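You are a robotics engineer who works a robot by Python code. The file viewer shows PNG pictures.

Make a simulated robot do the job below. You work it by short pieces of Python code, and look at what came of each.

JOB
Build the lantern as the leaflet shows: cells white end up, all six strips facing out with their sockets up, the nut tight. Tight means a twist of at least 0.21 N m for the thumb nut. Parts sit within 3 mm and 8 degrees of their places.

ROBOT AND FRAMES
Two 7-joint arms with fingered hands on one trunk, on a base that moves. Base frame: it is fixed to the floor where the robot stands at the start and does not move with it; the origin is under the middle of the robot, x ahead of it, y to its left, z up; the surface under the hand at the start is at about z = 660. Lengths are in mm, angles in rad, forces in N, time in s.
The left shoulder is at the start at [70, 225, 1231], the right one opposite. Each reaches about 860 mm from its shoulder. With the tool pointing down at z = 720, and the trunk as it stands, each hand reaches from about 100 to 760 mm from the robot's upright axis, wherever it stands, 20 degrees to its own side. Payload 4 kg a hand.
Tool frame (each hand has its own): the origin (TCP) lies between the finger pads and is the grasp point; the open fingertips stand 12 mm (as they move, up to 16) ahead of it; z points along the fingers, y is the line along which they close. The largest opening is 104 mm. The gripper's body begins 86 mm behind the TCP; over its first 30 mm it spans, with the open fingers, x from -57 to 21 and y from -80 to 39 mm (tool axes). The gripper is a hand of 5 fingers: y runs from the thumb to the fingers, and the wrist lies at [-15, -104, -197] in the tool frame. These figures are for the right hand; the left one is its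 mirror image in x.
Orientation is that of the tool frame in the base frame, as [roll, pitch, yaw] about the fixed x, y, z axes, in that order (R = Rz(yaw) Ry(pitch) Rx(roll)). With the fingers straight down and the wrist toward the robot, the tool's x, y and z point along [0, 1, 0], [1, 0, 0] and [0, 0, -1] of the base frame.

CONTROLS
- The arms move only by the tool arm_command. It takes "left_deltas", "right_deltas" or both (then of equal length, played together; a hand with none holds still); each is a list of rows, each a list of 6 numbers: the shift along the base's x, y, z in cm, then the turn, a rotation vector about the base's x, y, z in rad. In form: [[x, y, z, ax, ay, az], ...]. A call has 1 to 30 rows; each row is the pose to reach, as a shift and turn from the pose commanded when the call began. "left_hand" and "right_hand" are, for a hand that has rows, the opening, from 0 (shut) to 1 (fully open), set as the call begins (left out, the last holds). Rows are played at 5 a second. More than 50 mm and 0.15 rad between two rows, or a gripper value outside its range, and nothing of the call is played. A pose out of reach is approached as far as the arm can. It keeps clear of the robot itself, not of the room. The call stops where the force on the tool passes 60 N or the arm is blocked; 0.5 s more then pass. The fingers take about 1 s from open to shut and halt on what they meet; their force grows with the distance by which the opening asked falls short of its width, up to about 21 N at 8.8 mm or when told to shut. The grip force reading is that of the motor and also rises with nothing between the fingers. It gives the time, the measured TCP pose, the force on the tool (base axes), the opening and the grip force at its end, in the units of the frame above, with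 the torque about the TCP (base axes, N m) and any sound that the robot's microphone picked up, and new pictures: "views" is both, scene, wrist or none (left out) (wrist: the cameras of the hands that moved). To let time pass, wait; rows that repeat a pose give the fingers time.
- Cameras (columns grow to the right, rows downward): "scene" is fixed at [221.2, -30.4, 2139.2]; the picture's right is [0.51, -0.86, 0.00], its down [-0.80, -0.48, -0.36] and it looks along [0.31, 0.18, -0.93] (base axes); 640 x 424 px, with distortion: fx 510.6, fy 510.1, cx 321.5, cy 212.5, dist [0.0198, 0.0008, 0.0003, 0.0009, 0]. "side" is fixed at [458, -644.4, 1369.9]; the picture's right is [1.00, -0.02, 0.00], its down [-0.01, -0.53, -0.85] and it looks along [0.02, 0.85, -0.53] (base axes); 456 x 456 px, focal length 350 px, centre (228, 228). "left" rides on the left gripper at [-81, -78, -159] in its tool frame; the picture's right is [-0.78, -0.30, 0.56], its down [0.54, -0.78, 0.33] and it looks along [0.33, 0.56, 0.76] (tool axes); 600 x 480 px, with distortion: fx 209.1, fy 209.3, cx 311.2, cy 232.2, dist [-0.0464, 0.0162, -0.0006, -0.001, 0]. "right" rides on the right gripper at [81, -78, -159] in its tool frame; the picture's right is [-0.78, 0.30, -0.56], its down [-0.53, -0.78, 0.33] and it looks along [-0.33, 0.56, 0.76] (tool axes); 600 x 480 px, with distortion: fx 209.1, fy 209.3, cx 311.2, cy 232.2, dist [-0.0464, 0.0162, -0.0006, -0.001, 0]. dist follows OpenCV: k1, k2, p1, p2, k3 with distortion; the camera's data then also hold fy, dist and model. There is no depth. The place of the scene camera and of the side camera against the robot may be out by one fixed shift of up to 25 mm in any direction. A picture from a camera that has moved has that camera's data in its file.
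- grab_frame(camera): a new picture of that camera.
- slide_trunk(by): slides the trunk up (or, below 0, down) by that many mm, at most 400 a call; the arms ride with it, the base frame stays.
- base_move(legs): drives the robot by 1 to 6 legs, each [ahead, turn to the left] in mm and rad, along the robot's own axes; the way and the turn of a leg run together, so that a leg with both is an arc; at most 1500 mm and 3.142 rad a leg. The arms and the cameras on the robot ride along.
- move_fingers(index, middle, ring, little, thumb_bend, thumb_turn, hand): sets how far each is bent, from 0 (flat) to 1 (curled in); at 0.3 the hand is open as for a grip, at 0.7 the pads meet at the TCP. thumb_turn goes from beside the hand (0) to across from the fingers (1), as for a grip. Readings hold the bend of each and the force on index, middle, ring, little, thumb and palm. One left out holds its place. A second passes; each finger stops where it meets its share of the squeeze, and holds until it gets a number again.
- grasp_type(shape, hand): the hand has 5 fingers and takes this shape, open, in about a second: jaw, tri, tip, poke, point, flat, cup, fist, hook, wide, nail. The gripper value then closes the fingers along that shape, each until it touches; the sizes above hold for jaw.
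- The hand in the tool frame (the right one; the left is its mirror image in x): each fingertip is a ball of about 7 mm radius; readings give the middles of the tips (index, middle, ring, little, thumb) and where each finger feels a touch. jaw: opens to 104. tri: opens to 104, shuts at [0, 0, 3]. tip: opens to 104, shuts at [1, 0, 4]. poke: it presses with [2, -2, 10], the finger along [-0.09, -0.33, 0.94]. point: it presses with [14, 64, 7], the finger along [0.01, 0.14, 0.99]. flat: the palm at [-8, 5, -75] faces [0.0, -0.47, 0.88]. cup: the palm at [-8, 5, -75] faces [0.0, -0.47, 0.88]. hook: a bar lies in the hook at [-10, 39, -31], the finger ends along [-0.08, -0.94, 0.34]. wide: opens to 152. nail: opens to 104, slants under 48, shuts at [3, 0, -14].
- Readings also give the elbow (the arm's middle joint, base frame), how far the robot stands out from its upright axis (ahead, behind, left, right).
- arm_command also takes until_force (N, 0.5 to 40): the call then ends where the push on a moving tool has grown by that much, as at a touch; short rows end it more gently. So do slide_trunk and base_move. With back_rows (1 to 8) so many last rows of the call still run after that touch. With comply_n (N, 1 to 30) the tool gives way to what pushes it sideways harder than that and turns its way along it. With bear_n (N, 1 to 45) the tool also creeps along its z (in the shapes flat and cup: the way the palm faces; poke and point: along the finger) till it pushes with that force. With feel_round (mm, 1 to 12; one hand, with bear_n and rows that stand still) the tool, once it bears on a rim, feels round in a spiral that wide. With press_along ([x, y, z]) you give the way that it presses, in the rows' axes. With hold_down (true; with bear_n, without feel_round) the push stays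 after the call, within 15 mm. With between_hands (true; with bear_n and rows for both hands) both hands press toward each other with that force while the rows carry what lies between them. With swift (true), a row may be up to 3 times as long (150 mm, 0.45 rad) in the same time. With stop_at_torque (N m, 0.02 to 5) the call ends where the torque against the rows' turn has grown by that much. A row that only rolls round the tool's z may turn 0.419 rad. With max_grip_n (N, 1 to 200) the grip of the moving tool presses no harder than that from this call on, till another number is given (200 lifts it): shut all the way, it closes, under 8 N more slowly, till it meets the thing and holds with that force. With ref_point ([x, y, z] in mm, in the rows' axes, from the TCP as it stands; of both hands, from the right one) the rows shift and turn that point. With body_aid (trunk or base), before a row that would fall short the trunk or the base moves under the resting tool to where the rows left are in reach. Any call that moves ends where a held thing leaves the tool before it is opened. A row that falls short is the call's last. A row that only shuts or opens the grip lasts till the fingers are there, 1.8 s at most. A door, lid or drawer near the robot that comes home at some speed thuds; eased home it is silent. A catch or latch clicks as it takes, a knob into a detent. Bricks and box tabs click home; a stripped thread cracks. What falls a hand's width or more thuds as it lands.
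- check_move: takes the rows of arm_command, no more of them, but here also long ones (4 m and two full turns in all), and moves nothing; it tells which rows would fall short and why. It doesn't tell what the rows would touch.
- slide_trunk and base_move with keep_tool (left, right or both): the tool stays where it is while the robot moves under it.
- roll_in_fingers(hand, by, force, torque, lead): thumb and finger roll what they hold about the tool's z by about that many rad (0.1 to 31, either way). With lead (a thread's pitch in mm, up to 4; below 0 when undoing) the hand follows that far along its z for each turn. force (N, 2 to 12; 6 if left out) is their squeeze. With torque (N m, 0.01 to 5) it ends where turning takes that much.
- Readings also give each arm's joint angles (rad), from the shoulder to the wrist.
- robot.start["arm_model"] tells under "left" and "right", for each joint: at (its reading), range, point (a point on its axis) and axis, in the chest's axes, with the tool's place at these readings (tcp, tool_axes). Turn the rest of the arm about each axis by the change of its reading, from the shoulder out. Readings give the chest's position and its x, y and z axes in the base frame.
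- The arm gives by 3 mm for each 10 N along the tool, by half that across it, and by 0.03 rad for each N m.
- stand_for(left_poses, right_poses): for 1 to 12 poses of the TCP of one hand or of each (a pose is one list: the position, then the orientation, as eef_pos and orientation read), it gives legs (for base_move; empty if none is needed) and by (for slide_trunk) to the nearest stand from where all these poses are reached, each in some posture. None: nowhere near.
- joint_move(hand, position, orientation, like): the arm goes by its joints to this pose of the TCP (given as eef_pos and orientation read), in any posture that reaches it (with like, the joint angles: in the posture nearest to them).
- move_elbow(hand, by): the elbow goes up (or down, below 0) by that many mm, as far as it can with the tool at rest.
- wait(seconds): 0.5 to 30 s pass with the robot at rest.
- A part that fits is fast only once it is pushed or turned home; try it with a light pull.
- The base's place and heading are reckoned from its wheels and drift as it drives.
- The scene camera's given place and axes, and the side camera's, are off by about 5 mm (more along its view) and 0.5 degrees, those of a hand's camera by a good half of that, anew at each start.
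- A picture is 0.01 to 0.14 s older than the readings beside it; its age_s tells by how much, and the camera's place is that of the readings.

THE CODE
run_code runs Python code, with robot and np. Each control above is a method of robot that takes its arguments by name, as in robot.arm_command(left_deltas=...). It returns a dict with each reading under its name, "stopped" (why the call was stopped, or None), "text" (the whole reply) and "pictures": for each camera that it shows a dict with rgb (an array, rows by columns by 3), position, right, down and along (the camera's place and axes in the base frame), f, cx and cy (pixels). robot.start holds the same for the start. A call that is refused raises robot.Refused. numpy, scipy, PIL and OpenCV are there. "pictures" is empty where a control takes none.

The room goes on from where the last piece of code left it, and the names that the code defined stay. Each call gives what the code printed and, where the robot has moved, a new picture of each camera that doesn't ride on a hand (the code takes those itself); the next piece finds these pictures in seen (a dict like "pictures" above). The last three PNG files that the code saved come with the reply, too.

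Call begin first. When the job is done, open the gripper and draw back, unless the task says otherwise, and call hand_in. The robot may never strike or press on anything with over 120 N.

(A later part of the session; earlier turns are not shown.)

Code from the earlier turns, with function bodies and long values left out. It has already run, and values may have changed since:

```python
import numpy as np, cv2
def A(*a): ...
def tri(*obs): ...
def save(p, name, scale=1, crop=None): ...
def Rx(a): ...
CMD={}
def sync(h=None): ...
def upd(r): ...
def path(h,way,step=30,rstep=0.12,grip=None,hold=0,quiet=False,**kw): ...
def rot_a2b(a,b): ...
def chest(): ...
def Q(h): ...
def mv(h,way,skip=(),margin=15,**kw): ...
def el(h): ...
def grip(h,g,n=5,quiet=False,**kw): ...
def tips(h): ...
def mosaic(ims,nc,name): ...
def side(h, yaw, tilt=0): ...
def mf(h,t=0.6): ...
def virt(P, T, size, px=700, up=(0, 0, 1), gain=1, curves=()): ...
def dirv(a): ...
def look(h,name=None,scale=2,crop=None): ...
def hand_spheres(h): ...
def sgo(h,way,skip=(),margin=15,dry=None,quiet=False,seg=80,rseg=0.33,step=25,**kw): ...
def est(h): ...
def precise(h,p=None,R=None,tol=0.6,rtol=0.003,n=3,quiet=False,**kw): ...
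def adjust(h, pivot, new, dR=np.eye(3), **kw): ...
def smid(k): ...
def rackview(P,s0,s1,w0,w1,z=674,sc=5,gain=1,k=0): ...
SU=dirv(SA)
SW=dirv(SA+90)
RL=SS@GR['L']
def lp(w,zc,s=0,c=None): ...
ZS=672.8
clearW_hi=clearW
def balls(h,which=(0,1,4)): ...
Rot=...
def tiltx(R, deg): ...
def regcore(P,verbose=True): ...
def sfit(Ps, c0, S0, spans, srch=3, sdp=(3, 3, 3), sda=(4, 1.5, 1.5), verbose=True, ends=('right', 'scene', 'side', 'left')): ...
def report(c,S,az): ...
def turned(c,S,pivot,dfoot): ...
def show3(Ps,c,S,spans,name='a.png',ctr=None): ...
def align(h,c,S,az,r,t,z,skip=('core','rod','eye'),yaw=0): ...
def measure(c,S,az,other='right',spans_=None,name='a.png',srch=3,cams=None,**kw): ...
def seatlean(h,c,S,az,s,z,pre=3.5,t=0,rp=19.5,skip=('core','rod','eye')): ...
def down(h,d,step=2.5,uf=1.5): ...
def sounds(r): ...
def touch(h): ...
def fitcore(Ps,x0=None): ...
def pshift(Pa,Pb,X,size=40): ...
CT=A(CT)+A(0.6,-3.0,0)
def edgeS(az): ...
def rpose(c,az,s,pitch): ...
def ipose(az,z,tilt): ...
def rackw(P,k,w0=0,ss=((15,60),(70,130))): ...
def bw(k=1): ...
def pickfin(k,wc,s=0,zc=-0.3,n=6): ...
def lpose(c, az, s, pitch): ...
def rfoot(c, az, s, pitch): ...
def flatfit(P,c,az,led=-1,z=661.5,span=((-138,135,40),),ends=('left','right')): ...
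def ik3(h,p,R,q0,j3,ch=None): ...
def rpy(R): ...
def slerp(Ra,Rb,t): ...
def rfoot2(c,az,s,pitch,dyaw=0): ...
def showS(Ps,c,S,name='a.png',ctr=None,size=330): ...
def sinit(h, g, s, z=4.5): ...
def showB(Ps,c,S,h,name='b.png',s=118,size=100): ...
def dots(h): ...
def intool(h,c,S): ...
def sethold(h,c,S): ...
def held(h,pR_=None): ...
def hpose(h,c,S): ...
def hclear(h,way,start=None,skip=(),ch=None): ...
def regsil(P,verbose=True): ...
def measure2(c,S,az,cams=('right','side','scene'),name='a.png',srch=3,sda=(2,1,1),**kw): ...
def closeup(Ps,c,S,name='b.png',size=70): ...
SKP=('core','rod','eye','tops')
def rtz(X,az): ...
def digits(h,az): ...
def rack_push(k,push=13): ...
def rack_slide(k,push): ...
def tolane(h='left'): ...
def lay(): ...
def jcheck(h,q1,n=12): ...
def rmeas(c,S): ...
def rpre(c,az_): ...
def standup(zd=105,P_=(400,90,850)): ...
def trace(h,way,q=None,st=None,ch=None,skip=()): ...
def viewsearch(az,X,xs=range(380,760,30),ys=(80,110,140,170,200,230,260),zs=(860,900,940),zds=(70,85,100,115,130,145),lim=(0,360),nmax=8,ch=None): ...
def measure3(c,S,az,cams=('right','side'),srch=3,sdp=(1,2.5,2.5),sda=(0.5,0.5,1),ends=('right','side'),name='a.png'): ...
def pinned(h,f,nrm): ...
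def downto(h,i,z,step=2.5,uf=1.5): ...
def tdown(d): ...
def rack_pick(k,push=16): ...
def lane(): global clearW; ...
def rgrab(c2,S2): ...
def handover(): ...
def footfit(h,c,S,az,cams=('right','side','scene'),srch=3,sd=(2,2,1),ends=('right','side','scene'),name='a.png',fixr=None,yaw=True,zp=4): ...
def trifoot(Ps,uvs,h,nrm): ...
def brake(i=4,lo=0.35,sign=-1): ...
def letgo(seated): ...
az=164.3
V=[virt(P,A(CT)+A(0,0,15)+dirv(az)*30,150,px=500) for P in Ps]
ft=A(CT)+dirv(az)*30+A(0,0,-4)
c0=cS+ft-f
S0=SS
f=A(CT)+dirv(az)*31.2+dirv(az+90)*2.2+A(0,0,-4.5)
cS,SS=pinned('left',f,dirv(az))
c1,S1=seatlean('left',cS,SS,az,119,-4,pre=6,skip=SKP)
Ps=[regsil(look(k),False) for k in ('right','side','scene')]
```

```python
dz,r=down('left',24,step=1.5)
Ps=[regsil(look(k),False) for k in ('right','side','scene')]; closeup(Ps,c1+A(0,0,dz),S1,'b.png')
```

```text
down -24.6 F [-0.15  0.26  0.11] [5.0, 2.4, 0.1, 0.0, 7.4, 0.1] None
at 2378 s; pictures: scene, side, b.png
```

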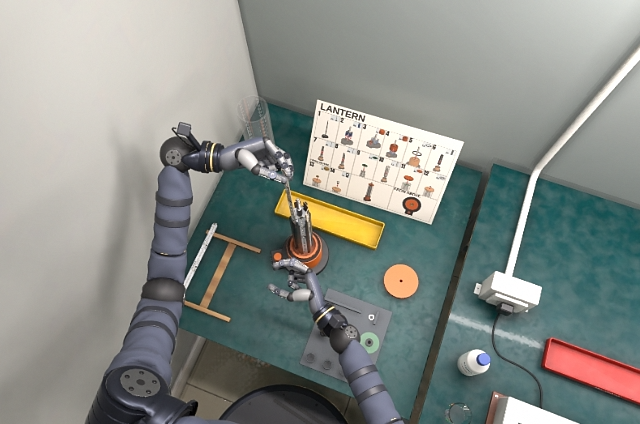

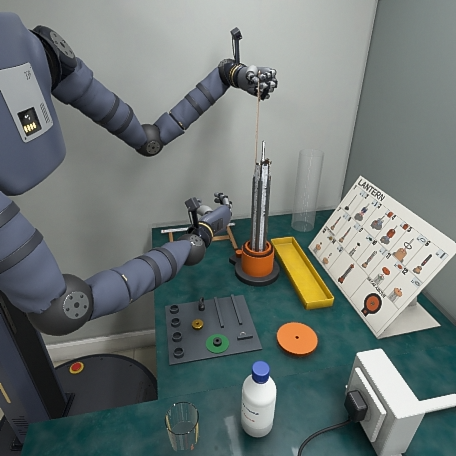

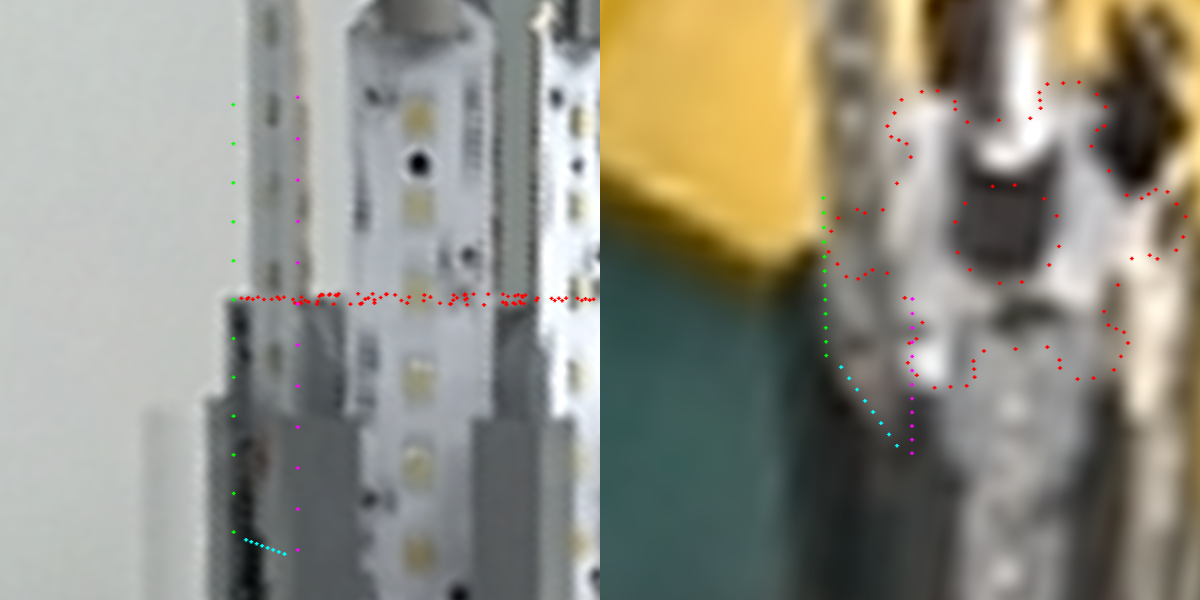

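```python
digits('left',az)
downto('left',1,1180)
pe,Re=est('left'); piv=pe+Re[:,2]*4; dR=rot_a2b(-Re[:,0],A(0,0,1)); dR=Rot.from_rotvec(0.6*Rot.from_matrix(dR).as_rotvec()).as_matrix()
adjust('left',piv,piv,dR,skip=SKP); digits('left',az); print(touch('left')[0])
downto('left',1,1105)
pe,Re=CMD['left']; path('left',[(pe-dirv(az)*0.6,Re)],step=1.5,hold=2,quiet=True); digits('left',az); print(mf('left'),touch('left')[0])
r=upd(robot.move_fingers(index=0.62,middle=0.62,hand='left')); print(sounds(r),touch('left'),mf('left'))
Pr=regsil(look('right'),False); Pl=look('left'); Psc=look('scene')
mosaic([virt(p_,A(CT)+dirv(az)*15+A(0,0,85),110,px=600,gain=1.2,curves=dots('left'))['rgb'] for p_ in (Pr,Pl,Psc)],3,'a.png')
```

```text
digits r,t,z [(14.3, -1.4, 1245.5), (12.9, -2.5, 1227.5), (27.0, -1.3, 1236.8)] tool z az rel 95.2 x [-0.054  0.015 -0.998]
down -32.2 F [-0.3  -0.83 -1.36] [4.9, 2.3, 0.0, 0.1, 7.1, 0.0] stopped in row 15 (left hand): the force on the tool changed by as much as was asked; the commanded pose now lies on the row's line, as far along as the tool got
digits r,t,z [(13.1, -1.0, 1213.4), (12.8, -1.2, 1194.9), (25.8, -0.9, 1204.7)] tool z az rel 95.2 x [-0.055  0.015 -0.998]
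[ 0.52  0.45  0.28  1.53  1.74 -1.48  0.63]
digits r,t,z [(17.0, -0.9, 1213.7), (15.3, -1.9, 1195.8), (25.1, -0.7, 1206.2)] tool z az rel 95.2 x [-0.019  0.006 -1.   ]
[4.9, 1.5, 0.0, 0.1, 6.4, 0.0]
down -4.9 F [-0.16 -0.38 -0.82] [2.8, 1.5, 0.0, 0.1, 4.5, 0.0] stopped in row 4 (left hand): the force on the tool changed by as much as was asked; the commanded pose now lies on the row's line, as far along as the tool got
digits r,t,z [(16.5, -0.7, 1207.8), (16.5, -2.5, 1191.1), (22.8, -2.2, 1199.5)] tool z az rel 95.2 x [-0.021  0.007 -1.   ]
[ 0.51  0.44  0.29  1.52  1.75 -1.47  0.58]
digits r,t,z [(16.5, -0.7, 1207.8), (16.5, -2.5, 1191.1), (22.8, -2.2, 1199.6)] tool z az rel 95.2 x [-0.021  0.007 -1.   ]
[-0.03 -0.58 -0.8 ] [3.1, 1.6, 0.1, 0.1, 4.6, 0.1]
[] [[0.1, 0.0, 0.0, 0.0, 0.1, 0.0], [[-8.5, 10.1, 3.6], [9.7, 13.0, 3.3], [25.0, -4.5, -66.0], [35.9, -5.0, -70.2], [-0.7, -2.8, 2.1]], [[-7.8, 0.9, 2.5], [8.6, 1.1, 2.0], None, None, [-0.5, -0.9, 2.1]]] [ 0.33  0.   -0.08]
at 2388 s; pictures: scene, side, a.png
```

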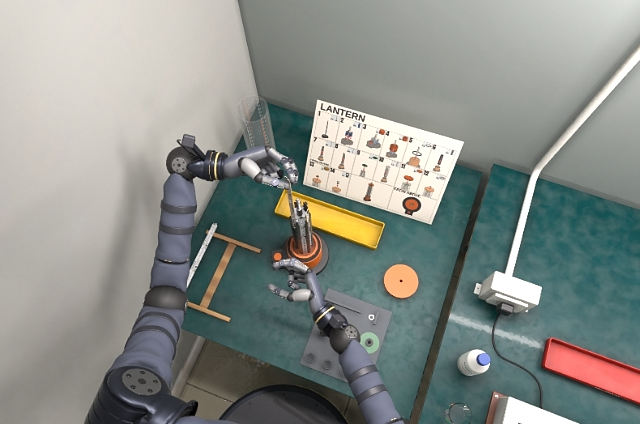

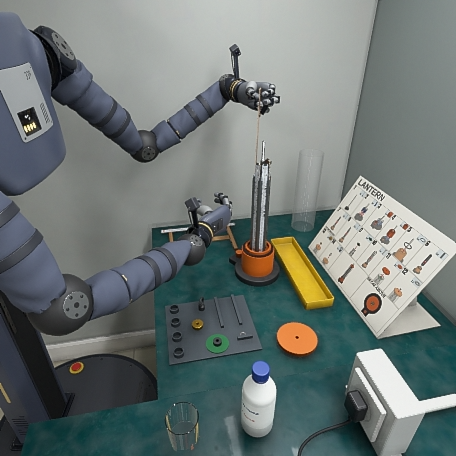

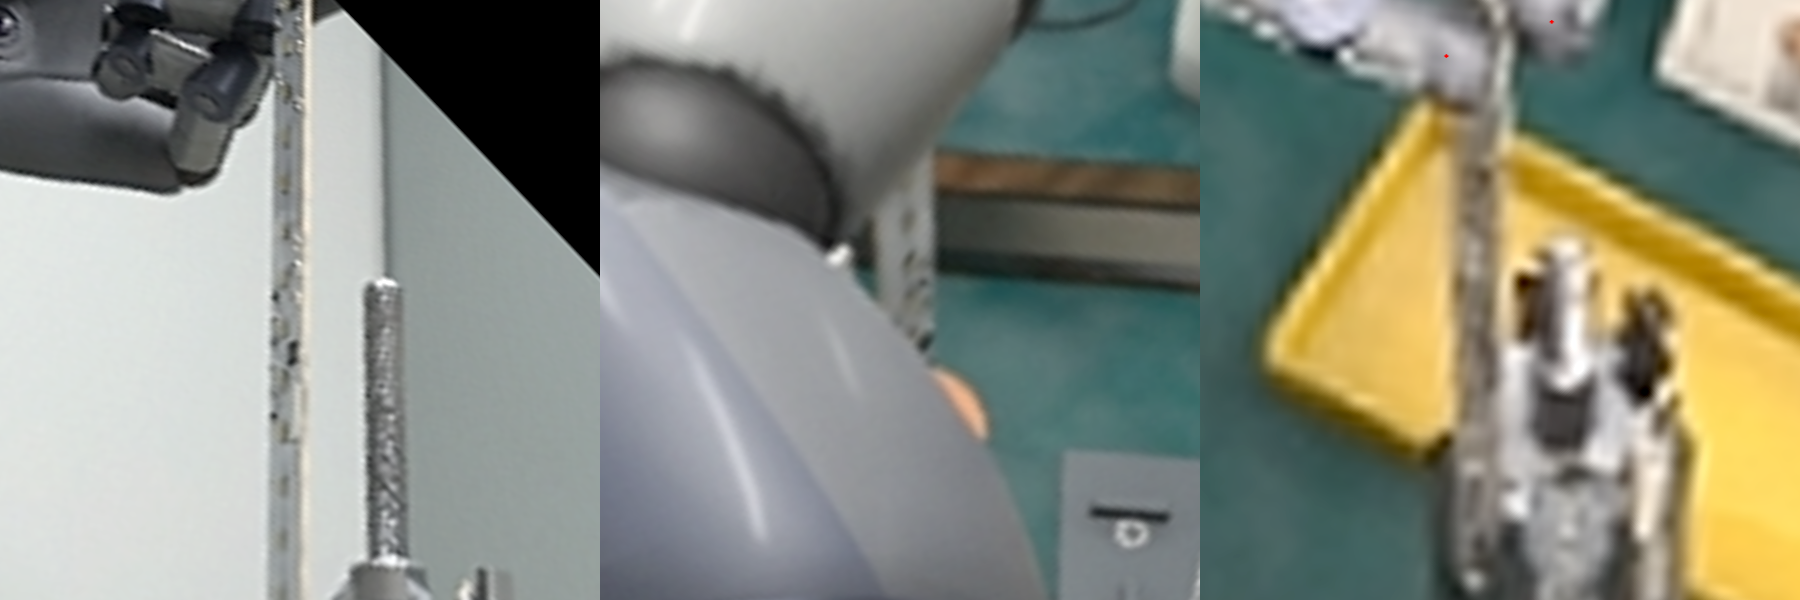

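```python
r=upd(robot.move_fingers(index=0.71,middle=0.71,hand='left')); print(sounds(r),touch('left'),mf('left'))
digits('left',az)
Pl=look('left'); Psd=look('side'); Psc=look('scene'); pe=est('left')[0]
mosaic([virt(p_,pe,90,px=600,gain=1.2,curves=dots('left'))['rgb'] for p_ in (Pl,Psd,Psc)],3,'a.png')
```

```text
[] [[0.7, 0.7, 0.1, 0.0, 1.4, 0.0], [[-6.0, 8.6, 3.9], [11.4, 8.1, 4.4], [25.0, -4.5, -66.0], [35.9, -5.0, -70.2], [0.4, -4.2, 2.2]], [[-5.7, 1.3, 2.9], [11.2, 1.3, 2.8], None, None, [-1.2, 0.2, 1.6]]] [ 0.04 -0.32 -0.08]
digits r,t,z [(14.8, -1.1, 1205.8), (16.0, -3.1, 1190.5), (25.9, -2.4, 1199.5)] tool z az rel 95.2 x [-0.02   0.007 -1.   ]
at 2390 s; pictures: scene, side, a.png
```

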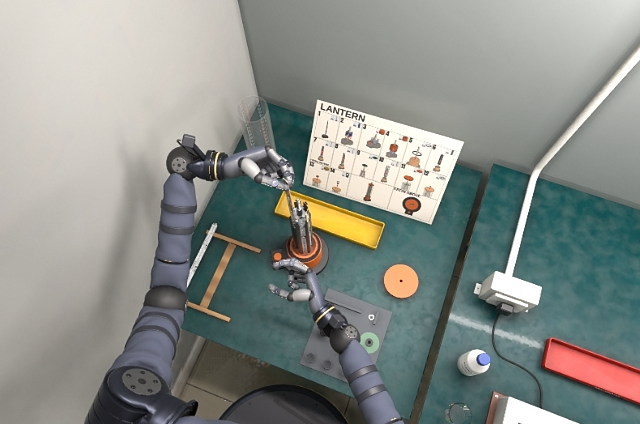

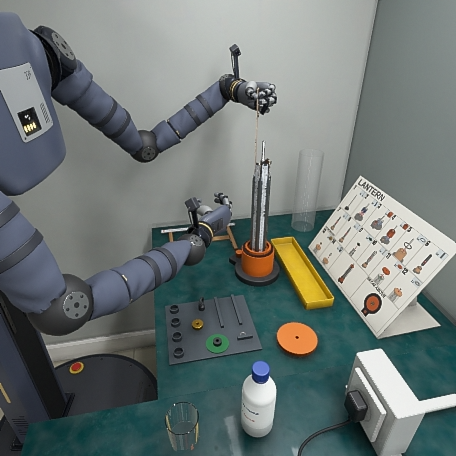

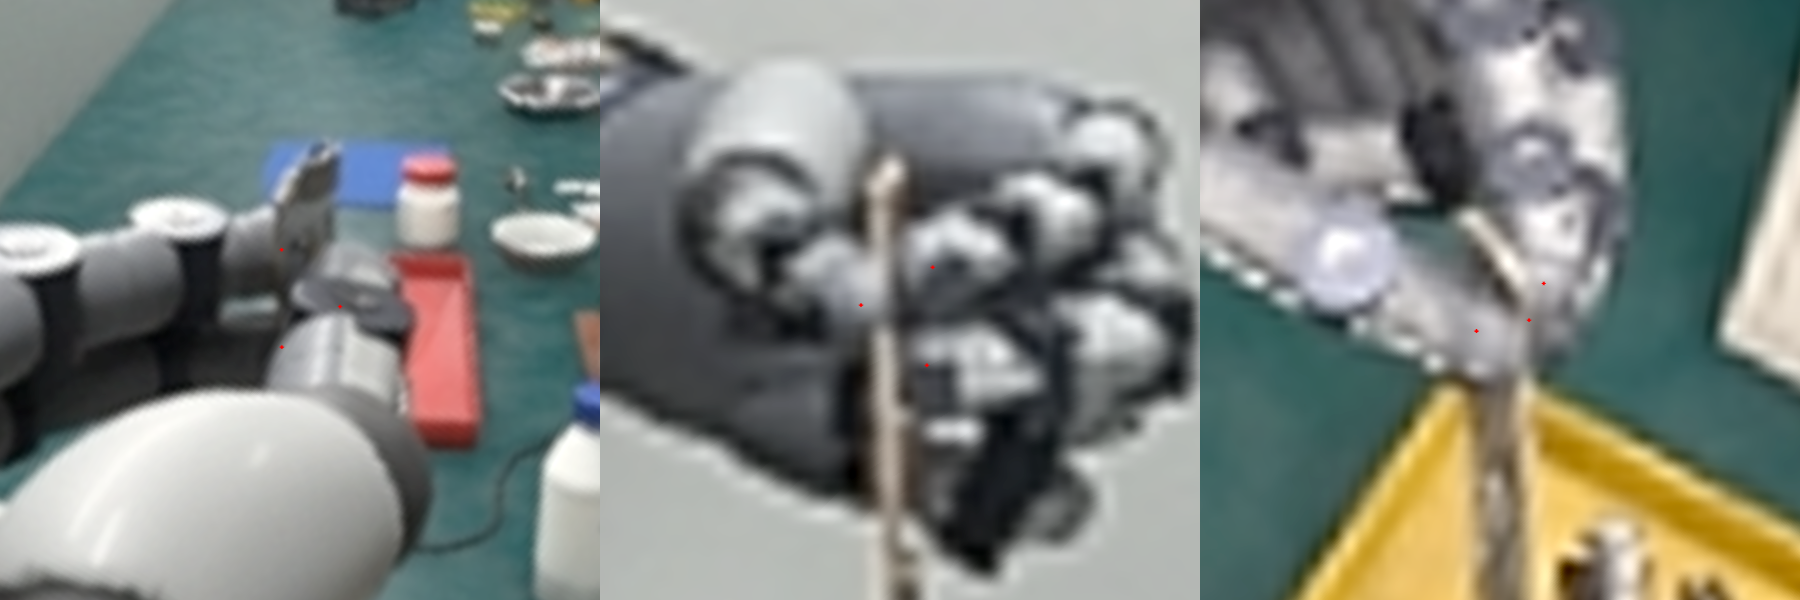

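```python
pe,Re=CMD['left']; path('left',[(pe-dirv(az)*1.3+A(0,0,-3),Re)],step=1.5,hold=1,quiet=True)
for i in range(8):
    d=min(20,balls('left')[1][2]-1104)
    if d<2: break
    dz,r=down('left',d,step=2.5,uf=3); digits('left',az)
    t=touch('left')[0]
    if t[4]<0.5 or t[4]>5 or np.abs(mf('left')).max()>1.8: break
Pl=look('left'); Pr=look('right'); Psc=look('scene'); pe=est('left')[0]
mosaic([virt(p_,pe,110,px=600,gain=1.2,curves=dots('left'))['rgb'] for p_ in (Pl,Pr,Psc)],3,'a.png')
```

```text
down -19.8 F [-0.07 -0.55  0.61] [1.7, 1.7, 0.0, 0.0, 3.1, 0.1] None
digits r,t,z [(13.7, -1.1, 1183.0), (14.0, -2.6, 1167.2), (25.2, -0.5, 1178.1)] tool z az rel 95.2 x [-0.02   0.008 -1.   ]
down -19.4 F [-0.07 -0.74  0.55] [1.5, 1.7, 0.0, 0.1, 3.1, 0.1] None
digits r,t,z [(13.6, -1.5, 1163.6), (13.9, -3.0, 1147.8), (25.1, -1.0, 1158.7)] tool z az rel 95.2 x [-0.02   0.007 -1.   ]
down -20.6 F [-0.11 -0.55 -0.01] [1.5, 1.8, 0.0, 0.0, 3.2, 0.0] None
digits r,t,z [(13.8, -0.9, 1143.0), (14.1, -2.4, 1127.2), (25.3, -0.4, 1138.2)] tool z az rel 95.2 x [-0.02   0.007 -1.   ]
down -20.3 F [-0.35 -1.18  0.73] [1.4, 1.7, 0.0, 0.0, 3.0, 0.0] None
digits r,t,z [(13.6, -0.7, 1122.7), (13.9, -2.2, 1106.9), (25.1, -0.1, 1117.8)] tool z az rel 95.2 x [-0.02   0.007 -1.   ]
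down -2.2 F [ 0.12 -0.9   0.48] [1.5, 1.6, 0.1, 0.0, 3.1, 0.0] None
digits r,t,z [(13.6, -0.9, 1120.6), (13.9, -2.5, 1104.8), (25.1, -0.4, 1115.7)] tool z az rel 95.2 x [-0.02   0.007 -1.   ]
at 2408 s; pictures: scene, side, a.png
```

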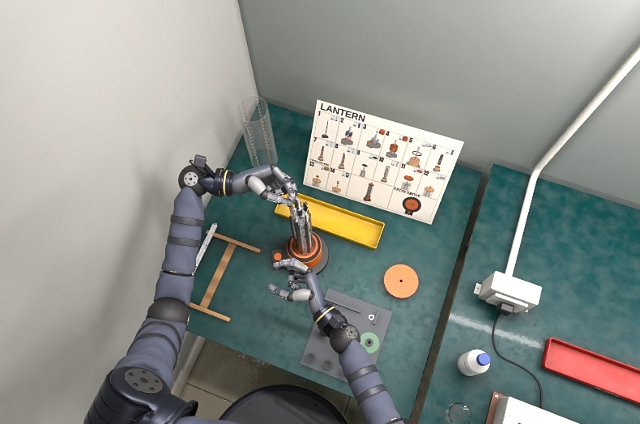

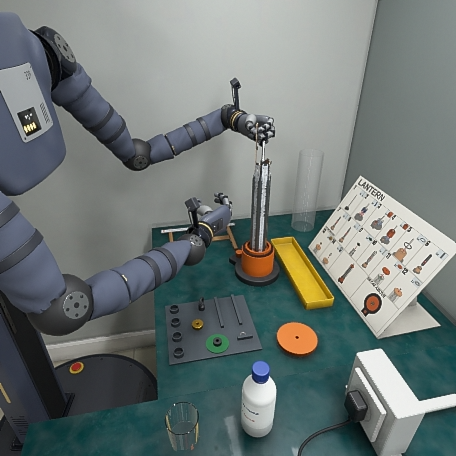

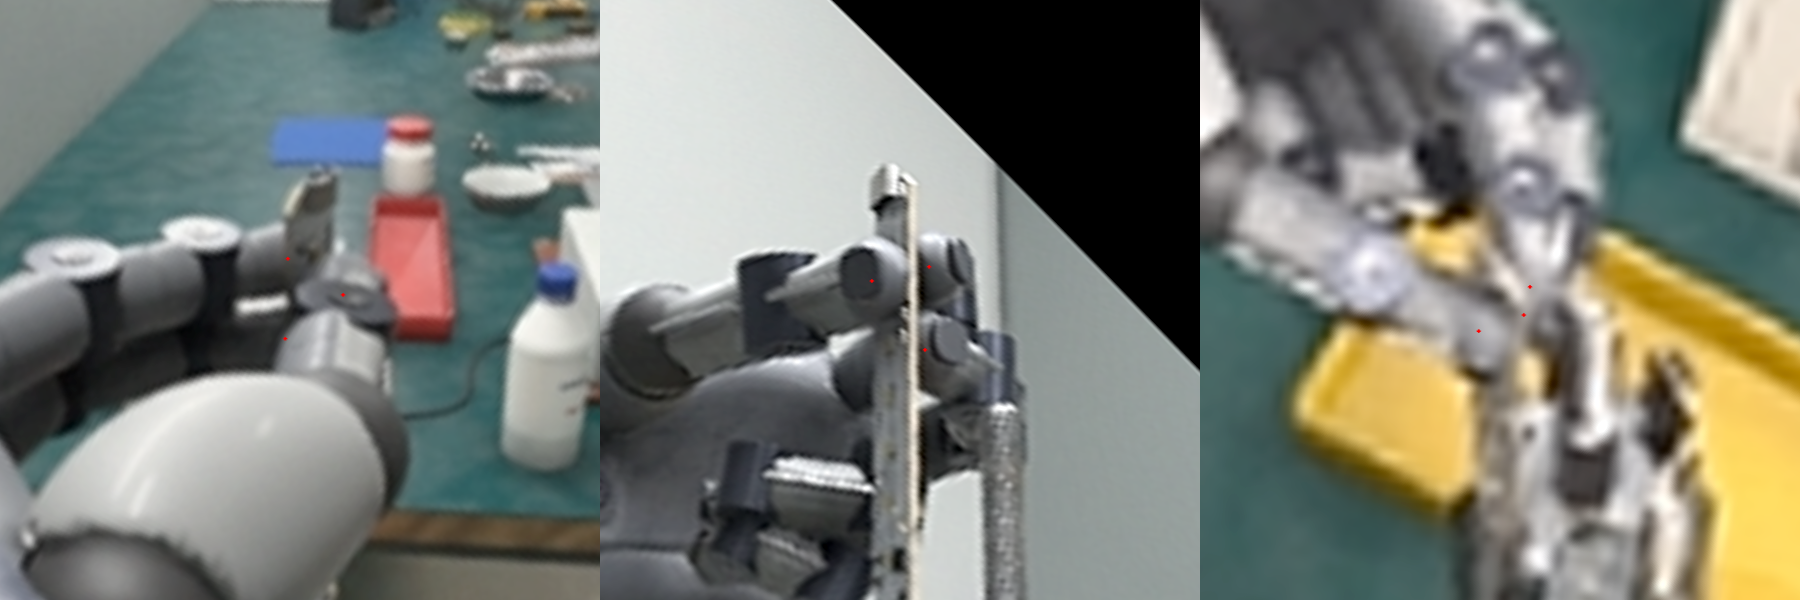

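```python
r=upd(robot.move_fingers(index=0.62,middle=0.62,hand='left')); print(sounds(r),touch('left')[0])
brake(lo=0.3)
r=upd(robot.move_fingers(index=0.3,middle=0.3,hand='left')); upd(robot.wait(seconds=1.5)); print(sounds(r),touch('left')[0]); digits('left',az)
while balls('left')[2][2]>1036:
    r=tdown(min(12,balls('left')[2][2]-1030))
    if r['stopped'] or touch('left')[0][4]>1.8 or max(touch('left')[0][:4])>0.5: break
digits('left',az)
Pr=regsil(look('right'),False); Pl=look('left'); Psc=look('scene')
mosaic([virt(p_,A(CT)+dirv(az)*15+A(0,0,35),130,px=600,gain=1.2,curves=dots('left'))['rgb'] for p_ in (Pr,Pl,Psc)],3,'a.png')
```

```text
[] [0.0, 0.0, 0.0, 0.0, 0.3, 0.1]
[] [0.1, 0.1, 0.0, 0.1, 0.4, 0.1]
digits r,t,z [(-28.0, -2.4, 1117.6), (-32.4, -4.0, 1102.0), (25.3, -1.1, 1114.1)] tool z az rel 95.2 x [-0.02   0.007 -1.   ]
trunk None [] [0.0, 0.1, 0.0, 0.0, 0.6, 0.0] (24.3, -2.3, 1102.0)
trunk None [] [0.1, 0.0, 0.0, 0.0, 0.3, 0.0] (24.3, -1.6, 1090.4)
trunk None [] [0.1, 0.0, 0.0, 0.0, 0.4, 0.1] (24.5, -2.3, 1078.6)
trunk None [] [0.0, 0.1, 0.0, 0.0, 0.4, 0.0] (24.6, -1.8, 1065.9)
trunk None [] [0.0, 0.1, 0.1, 0.1, 0.4, 0.0] (24.3, -2.2, 1053.9)
trunk None [] [0.0, 0.0, 0.0, 0.0, 0.9, 0.1] (24.9, -0.7, 1041.9)
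trunk None [] [0.1, 0.0, 0.0, 0.0, 0.3, 0.1] (25.3, -0.6, 1029.6)
digits r,t,z [(-40.6, -8.1, 1034.6), (-40.9, -6.0, 1018.3), (25.3, -0.6, 1029.6)] tool z az rel 95.2 x [-0.02   0.006 -1.   ]
at 2422 s; pictures: scene, side, a.png
```

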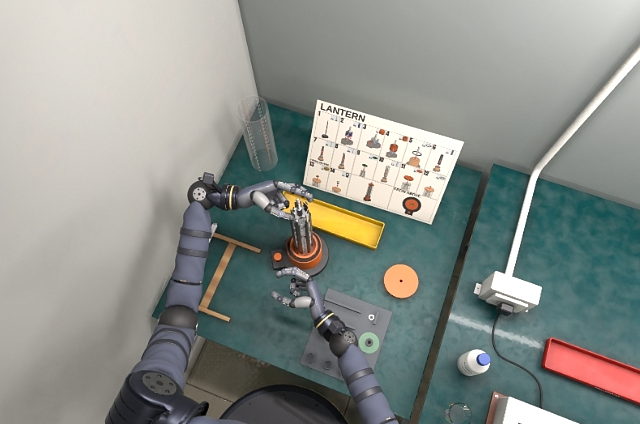

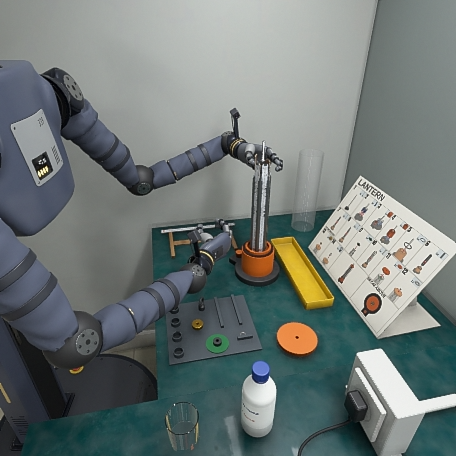

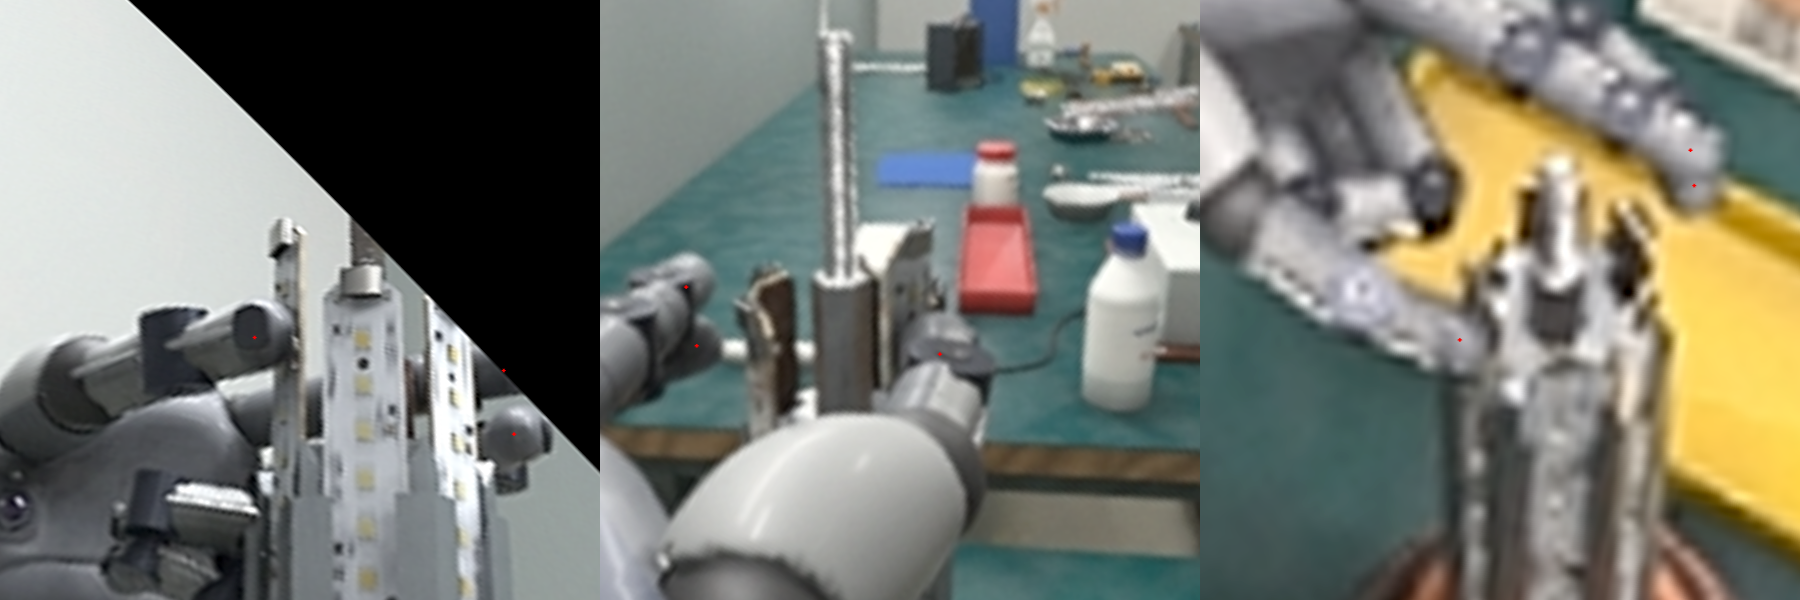

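```python
r=grip('left',1.0,n=6,quiet=True); print(sounds(r)); digits('left',az)
pe,Re=CMD['left']
r=path('left',[(pe+dirv(az)*-10,Re),(pe-Re[:,2]*8+dirv(az)*-12,Re)],step=5,until_force=3,quiet=True); print(r['stopped'])
r=upd(robot.slide_trunk(by=float(1290-chest()[0][2]),until_force=4)); sync(); print(r['stopped'],chest()[0])
pe,Re=CMD['left']
sgo('left',[(pe+A(0,0,55),Re)],skip=SKP,quiet=True)
grip('left',0.21,n=4,max_grip_n=2.5,quiet=True)
Pr=regsil(look('right'),False)
save(virt(Pr,A(CT)+A(0,0,25),110,px=700,gain=1.2,curves=[np.array([A(CT[0],CT[1],1040.3)+dirv(a_)*22 for a_ in (284.3,224.3,164.3)])])['rgb'],'a.png')
for w in [(A(420,120,925),side('right',108,0)),(A(430,-20,930),side('right',100,0))]: sgo('right',[w],quiet=True)
H=hand_spheres('left'); print(H.round())
wl=[(A(500,270,1150),side('left',-70,10)),(A(431,300,1000),side('left',-50,25)),(A(400,330,880),side('left',-20,60)),(A(385,440,780),RL)]
res=sgo('left',wl,dry=(Q('left'),CMD['left'],None))
```

```text
[]
digits r,t,z [(-41.0, -7.4, 1037.7), (-40.6, -6.5, 1019.0), (76.4, 1.8, 1031.1)] tool z az rel 95.2 x [-0.02   0.006 -1.   ]
None
None [  -0.4   -0.3 1285.6]
[[  -9.   18.    4.    8.]
 [  -7.   38.  -76.   13.]
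 [  -9.   27.  -10.    9.]
 [  -7.   50.  -38.   10.]
 [  -7.   44.  -57.   10.]
 [   9.   18.    4.    8.]
 [  10.   36.  -78.   13.]
 [   9.   27.  -10.    9.]
 [  10.   50.  -38.   10.]
 [  10.   43.  -58.   10.]
 [  25.   -7.  -56.    8.]
 [  27.   34.  -80.   13.]
 [  27.    5.  -36.   10.]
 [  27.   35.  -36.   10.]
 [  36.   -9.  -63.    8.]
 [  43.   32.  -82.   13.]
 [  43.    5.  -36.   10.]
 [  43.   35.  -36.   10.]
 [  -0.  -19.    4.    8.]
 [  -0.  -29.  -16.   11.]
 [  -0.  -36.  -52.   13.]
 [  -3.  -31.  -78.   18.]
 [  -4.    5.  -92.   19.]
 [  17.    5.  -92.   19.]
 [  38.    5.  -92.   19.]
 [  -0.  -25. -108.   23.]
 [  32.  -25. -108.   23.]
 [  15.  -48. -128.   36.]
 [  15.  -71. -153.   44.]
 [  15. -104. -197.   52.]
 [ -81.  -78. -159.   24.]
 [ -45.  -80. -165.   16.]]
dry [385. 440. 780.] (47.5, 'rod') 0 elbow moves [9, 24, 10] [-0.    0.08  0.26  1.67 -0.57 -1.62  1.44] elbow [ 90. 255. 960.] arm/body 124 65
at 2445 s; pictures: scene, side, a.png
```

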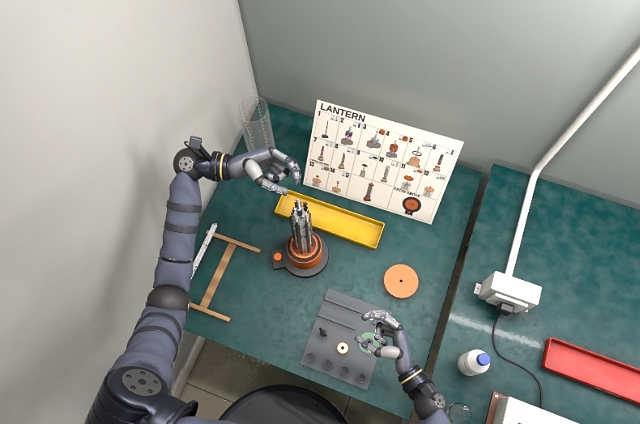

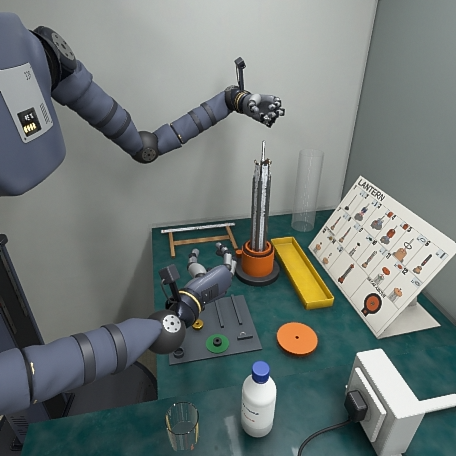

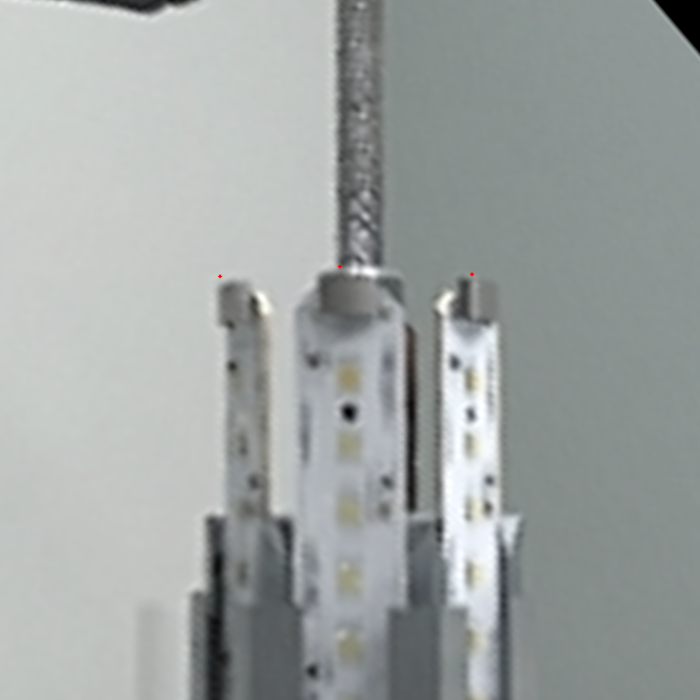

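```python
pK,_=lp(0,ZS+45,0,smid(4)); wl.append((pK,RL))
for w in wl: sgo('left',[w],quiet=True); print(Q('left').round(2))
el('left')
Pl=look('left'); print(rackw(Pl,5,2))
mosaic([rackview(Pl,-40,200,-30,110,z=660,sc=4,k=5,gain=1.3),virt(look('scene'),smid(5)+A(0,0,60),260,px=560,gain=1.2)['rgb']],2,'a.png')
save(Pl['rgb'],'b.png')
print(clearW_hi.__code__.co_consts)
```

```text
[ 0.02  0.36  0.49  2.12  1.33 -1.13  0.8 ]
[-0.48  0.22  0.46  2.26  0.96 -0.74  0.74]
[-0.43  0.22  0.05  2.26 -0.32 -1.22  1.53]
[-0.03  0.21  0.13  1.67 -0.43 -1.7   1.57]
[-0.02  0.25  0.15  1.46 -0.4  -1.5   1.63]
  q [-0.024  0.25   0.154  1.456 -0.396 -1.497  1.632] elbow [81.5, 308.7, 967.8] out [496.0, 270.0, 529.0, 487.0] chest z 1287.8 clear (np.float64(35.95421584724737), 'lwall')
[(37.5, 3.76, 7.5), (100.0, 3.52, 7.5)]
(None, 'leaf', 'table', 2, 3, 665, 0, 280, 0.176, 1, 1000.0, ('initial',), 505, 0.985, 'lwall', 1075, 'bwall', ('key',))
at 2458 s; pictures: scene, side, a.png, b.png
```

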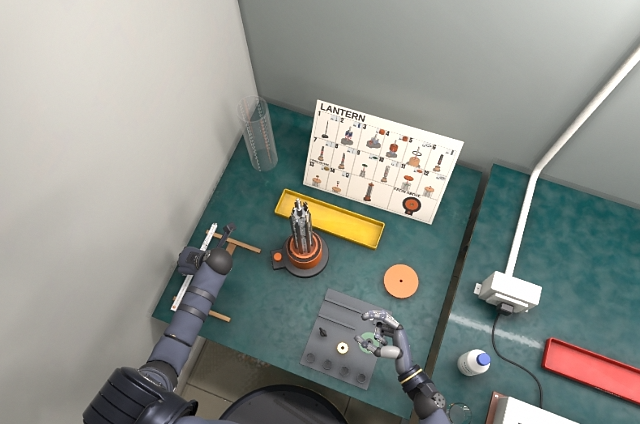

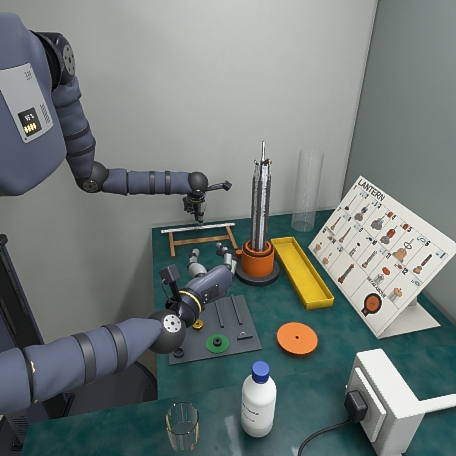

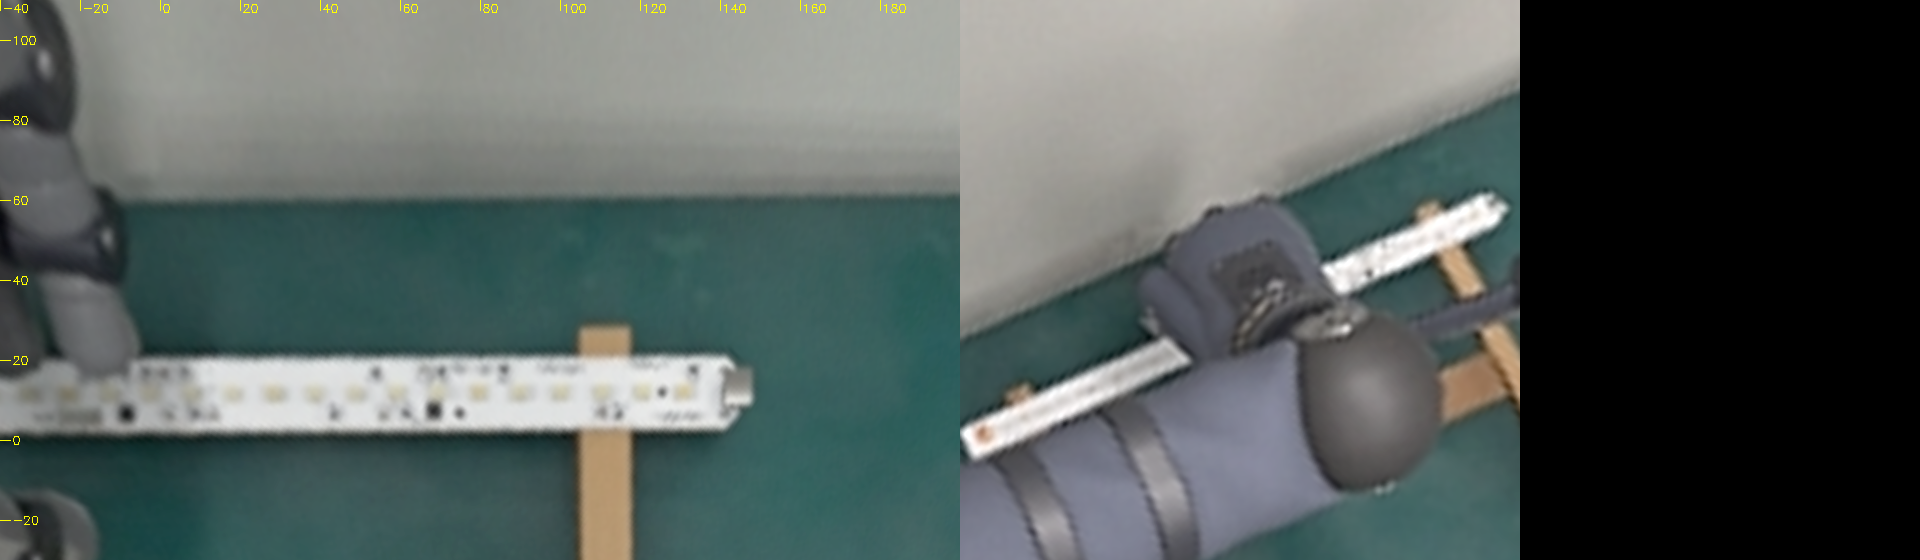

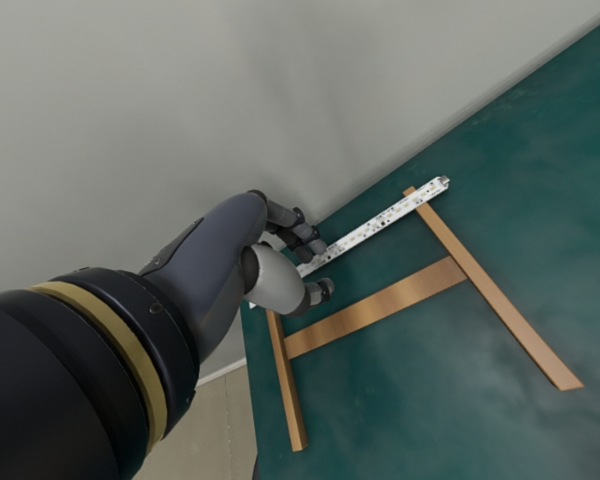

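```python
clearW=clearW_hi
k=5; R6=tiltx(RL,6); T=tips('left'); fl=(T[0]+T[1])/2; fl[0]=0
def fpose(w,z,R): return (A(*smid(k)[:2],ZS+z)+SW*w-R@fl,R)
p_,_=fpose(17,16,R6)
mv('left',[fpose(0,25,R6),(p_,R6)],skip=('table','slab'),margin=5,quiet=True,step=8,until_force=3,hold=1)
precise('left',p_,R6,skip=('table','slab'),tol=0.5,margin=5); print(bw(k),touch('left')[0],mf('left')); el('left')
pe,Re=CMD['left']; r=path('left',[(pe+A(0,0,-10.5),Re)],step=1.5,hold=2,until_force=2,quiet=True); print(bw(k),touch('left')[0],r['stopped'])
Pl=look('left')
save(virt(Pl,smid(k)+SU*10,90,px=800,gain=1.2,curves=dots('left'))['rgb'],'b.png')
```

```text
precise left 2 [373.6 499.5 691. ] err [-0.7   0.73 -0.66] [ 0.05 -0.11  0.45]
[(18.0, 15.0), (17.7, 15.7), (-18.7, 11.9)] [0.0, 0.0, 0.0, 0.1, 0.0, 0.1] [ 0.16 -0.12  0.12]
  q [ 0.009  0.26   0.122  1.274 -0.503 -1.388  1.74 ] elbow [93.2, 311.1, 971.1] out [495.0, 270.0, 552.0, 487.0] chest z 1287.8 clear (np.float64(11.761386271500214), 'table')
[(17.5, 5.2), (17.3, 5.9), (-19.2, 2.2)] [0.0, 0.0, 0.1, 0.0, 0.1, 0.0] None
at 2465 s; pictures: scene, side, b.png
```

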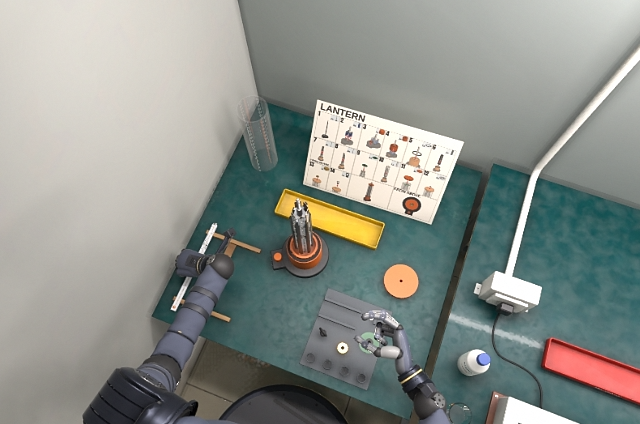

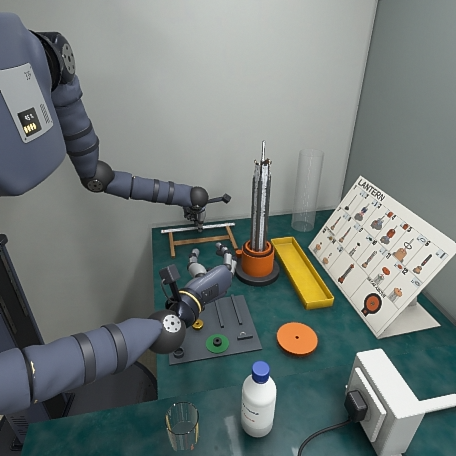

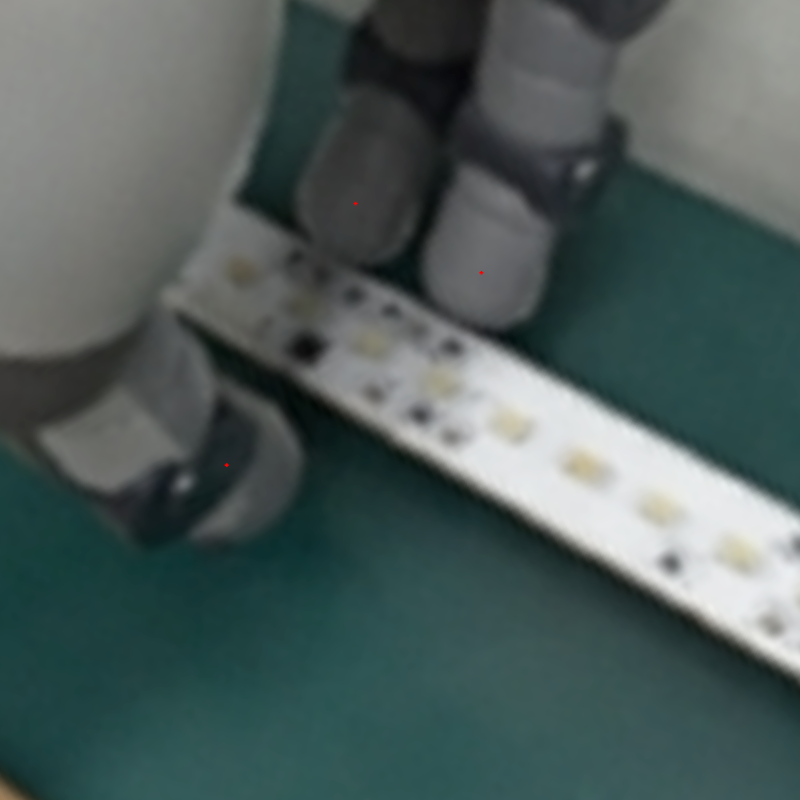

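```python
pe,Re=CMD['left']
r=path('left',[(pe-SW*3+A(0,0,-2),Re),(pe-SW*24+A(0,0,-2.3),Re)],step=1.5,hold=2,until_force=2.5,quiet=True); print(bw(k),touch('left')[0],r['stopped'])
wf=np.mean([b[0] for b in bw(k)[:2]])
mv('left',[fpose(wf+3.5,3,RL)],skip=('table','slab'),margin=5,quiet=True,step=1.5,rstep=0.02,hold=2); print(bw(k),touch('left')[0])
Pl=look('left'); ww=rackw(Pl,k,wf-14.3); print(wf-14.3,ww)
sl=(ww[1][1]-ww[0][1])/(ww[1][0]-ww[0][0]); wc=ww[0][1]-sl*ww[0][0]; print(wc,np.degrees(sl)); assert abs(np.degrees(sl))<4
pickfin(k,wc,n=2.5,zc=-0.6)
Pl=look('left'); Psd=look('side')
mosaic([virt(Pl,est('left')[0]+SU*40,200,px=700,gain=1.2)['rgb'],virt(Psd,est('left')[0],340,px=700,gain=1.2)['rgb']],2,'b.png')
```

```text
[(-6.2, 3.0), (-6.4, 3.6), (-42.9, -0.1)] [0.1, 0.1, 0.0, 0.1, 0.0, 0.0] None
[(-2.7, 2.4), (-2.8, 3.1), (-39.5, 3.2)] [0.0, 0.0, 0.1, 0.0, 0.0, 0.0]
-20.6 [(37.5, -20.64, 7.6), (100.0, -18.39, 7.5)]
-21.990000000000002 2.0626480624709633
precise left 2 [377.4 478.8 676.1] err [ 1.25 -0.21 -0.04] [ 0.09 -0.29  0.07]
before closing [(-4.8, -1.2), (-4.8, -0.6), (-41.5, -0.5)]
L t=2476 p [379.1, 478.3, 676.5] F [-0.8, 0.3, -0.1] T [0.0, -0.02, 0.03] gap 11.4 grip 2.7 ff [1.7, 1.8, 0.0, 0.1, 3.4, 0.1]  
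[[1.7, 1.8, 0.0, 0.1, 3.4, 0.1], [[-8.8, 13.4, 6.1], [9.1, 13.4, 3.8], [24.8, -7.2, -59.4], [37.3, -8.1, -65.6], [0.4, -14.1, 3.0]], [[-9.3, 7.9, 3.4], [9.0, 7.0, 3.9], None, None, [0.5, -8.0, 2.7]]]
L t=2478 p [377.5, 477.3, 683.6] F [-0.4, -0.1, -0.8] T [0.01, -0.01, -0.02] gap 11.4 grip 2.5 ff [1.7, 1.4, 0.1, 0.1, 3.3, 0.1]  
[[1.7, 1.4, 0.1, 0.1, 3.3, 0.1], [[-9.1, 13.0, 3.8], [9.1, 13.4, 3.8], [25.0, -5.9, -60.0], [36.6, -6.9, -65.9], [0.2, -14.9, 2.6]], [[-9.0, 8.5, 3.8], [8.9, 7.3, 4.5], None, None, [0.2, -8.7, 3.1]]]
at 2478 s; pictures: scene, side, b.png
```

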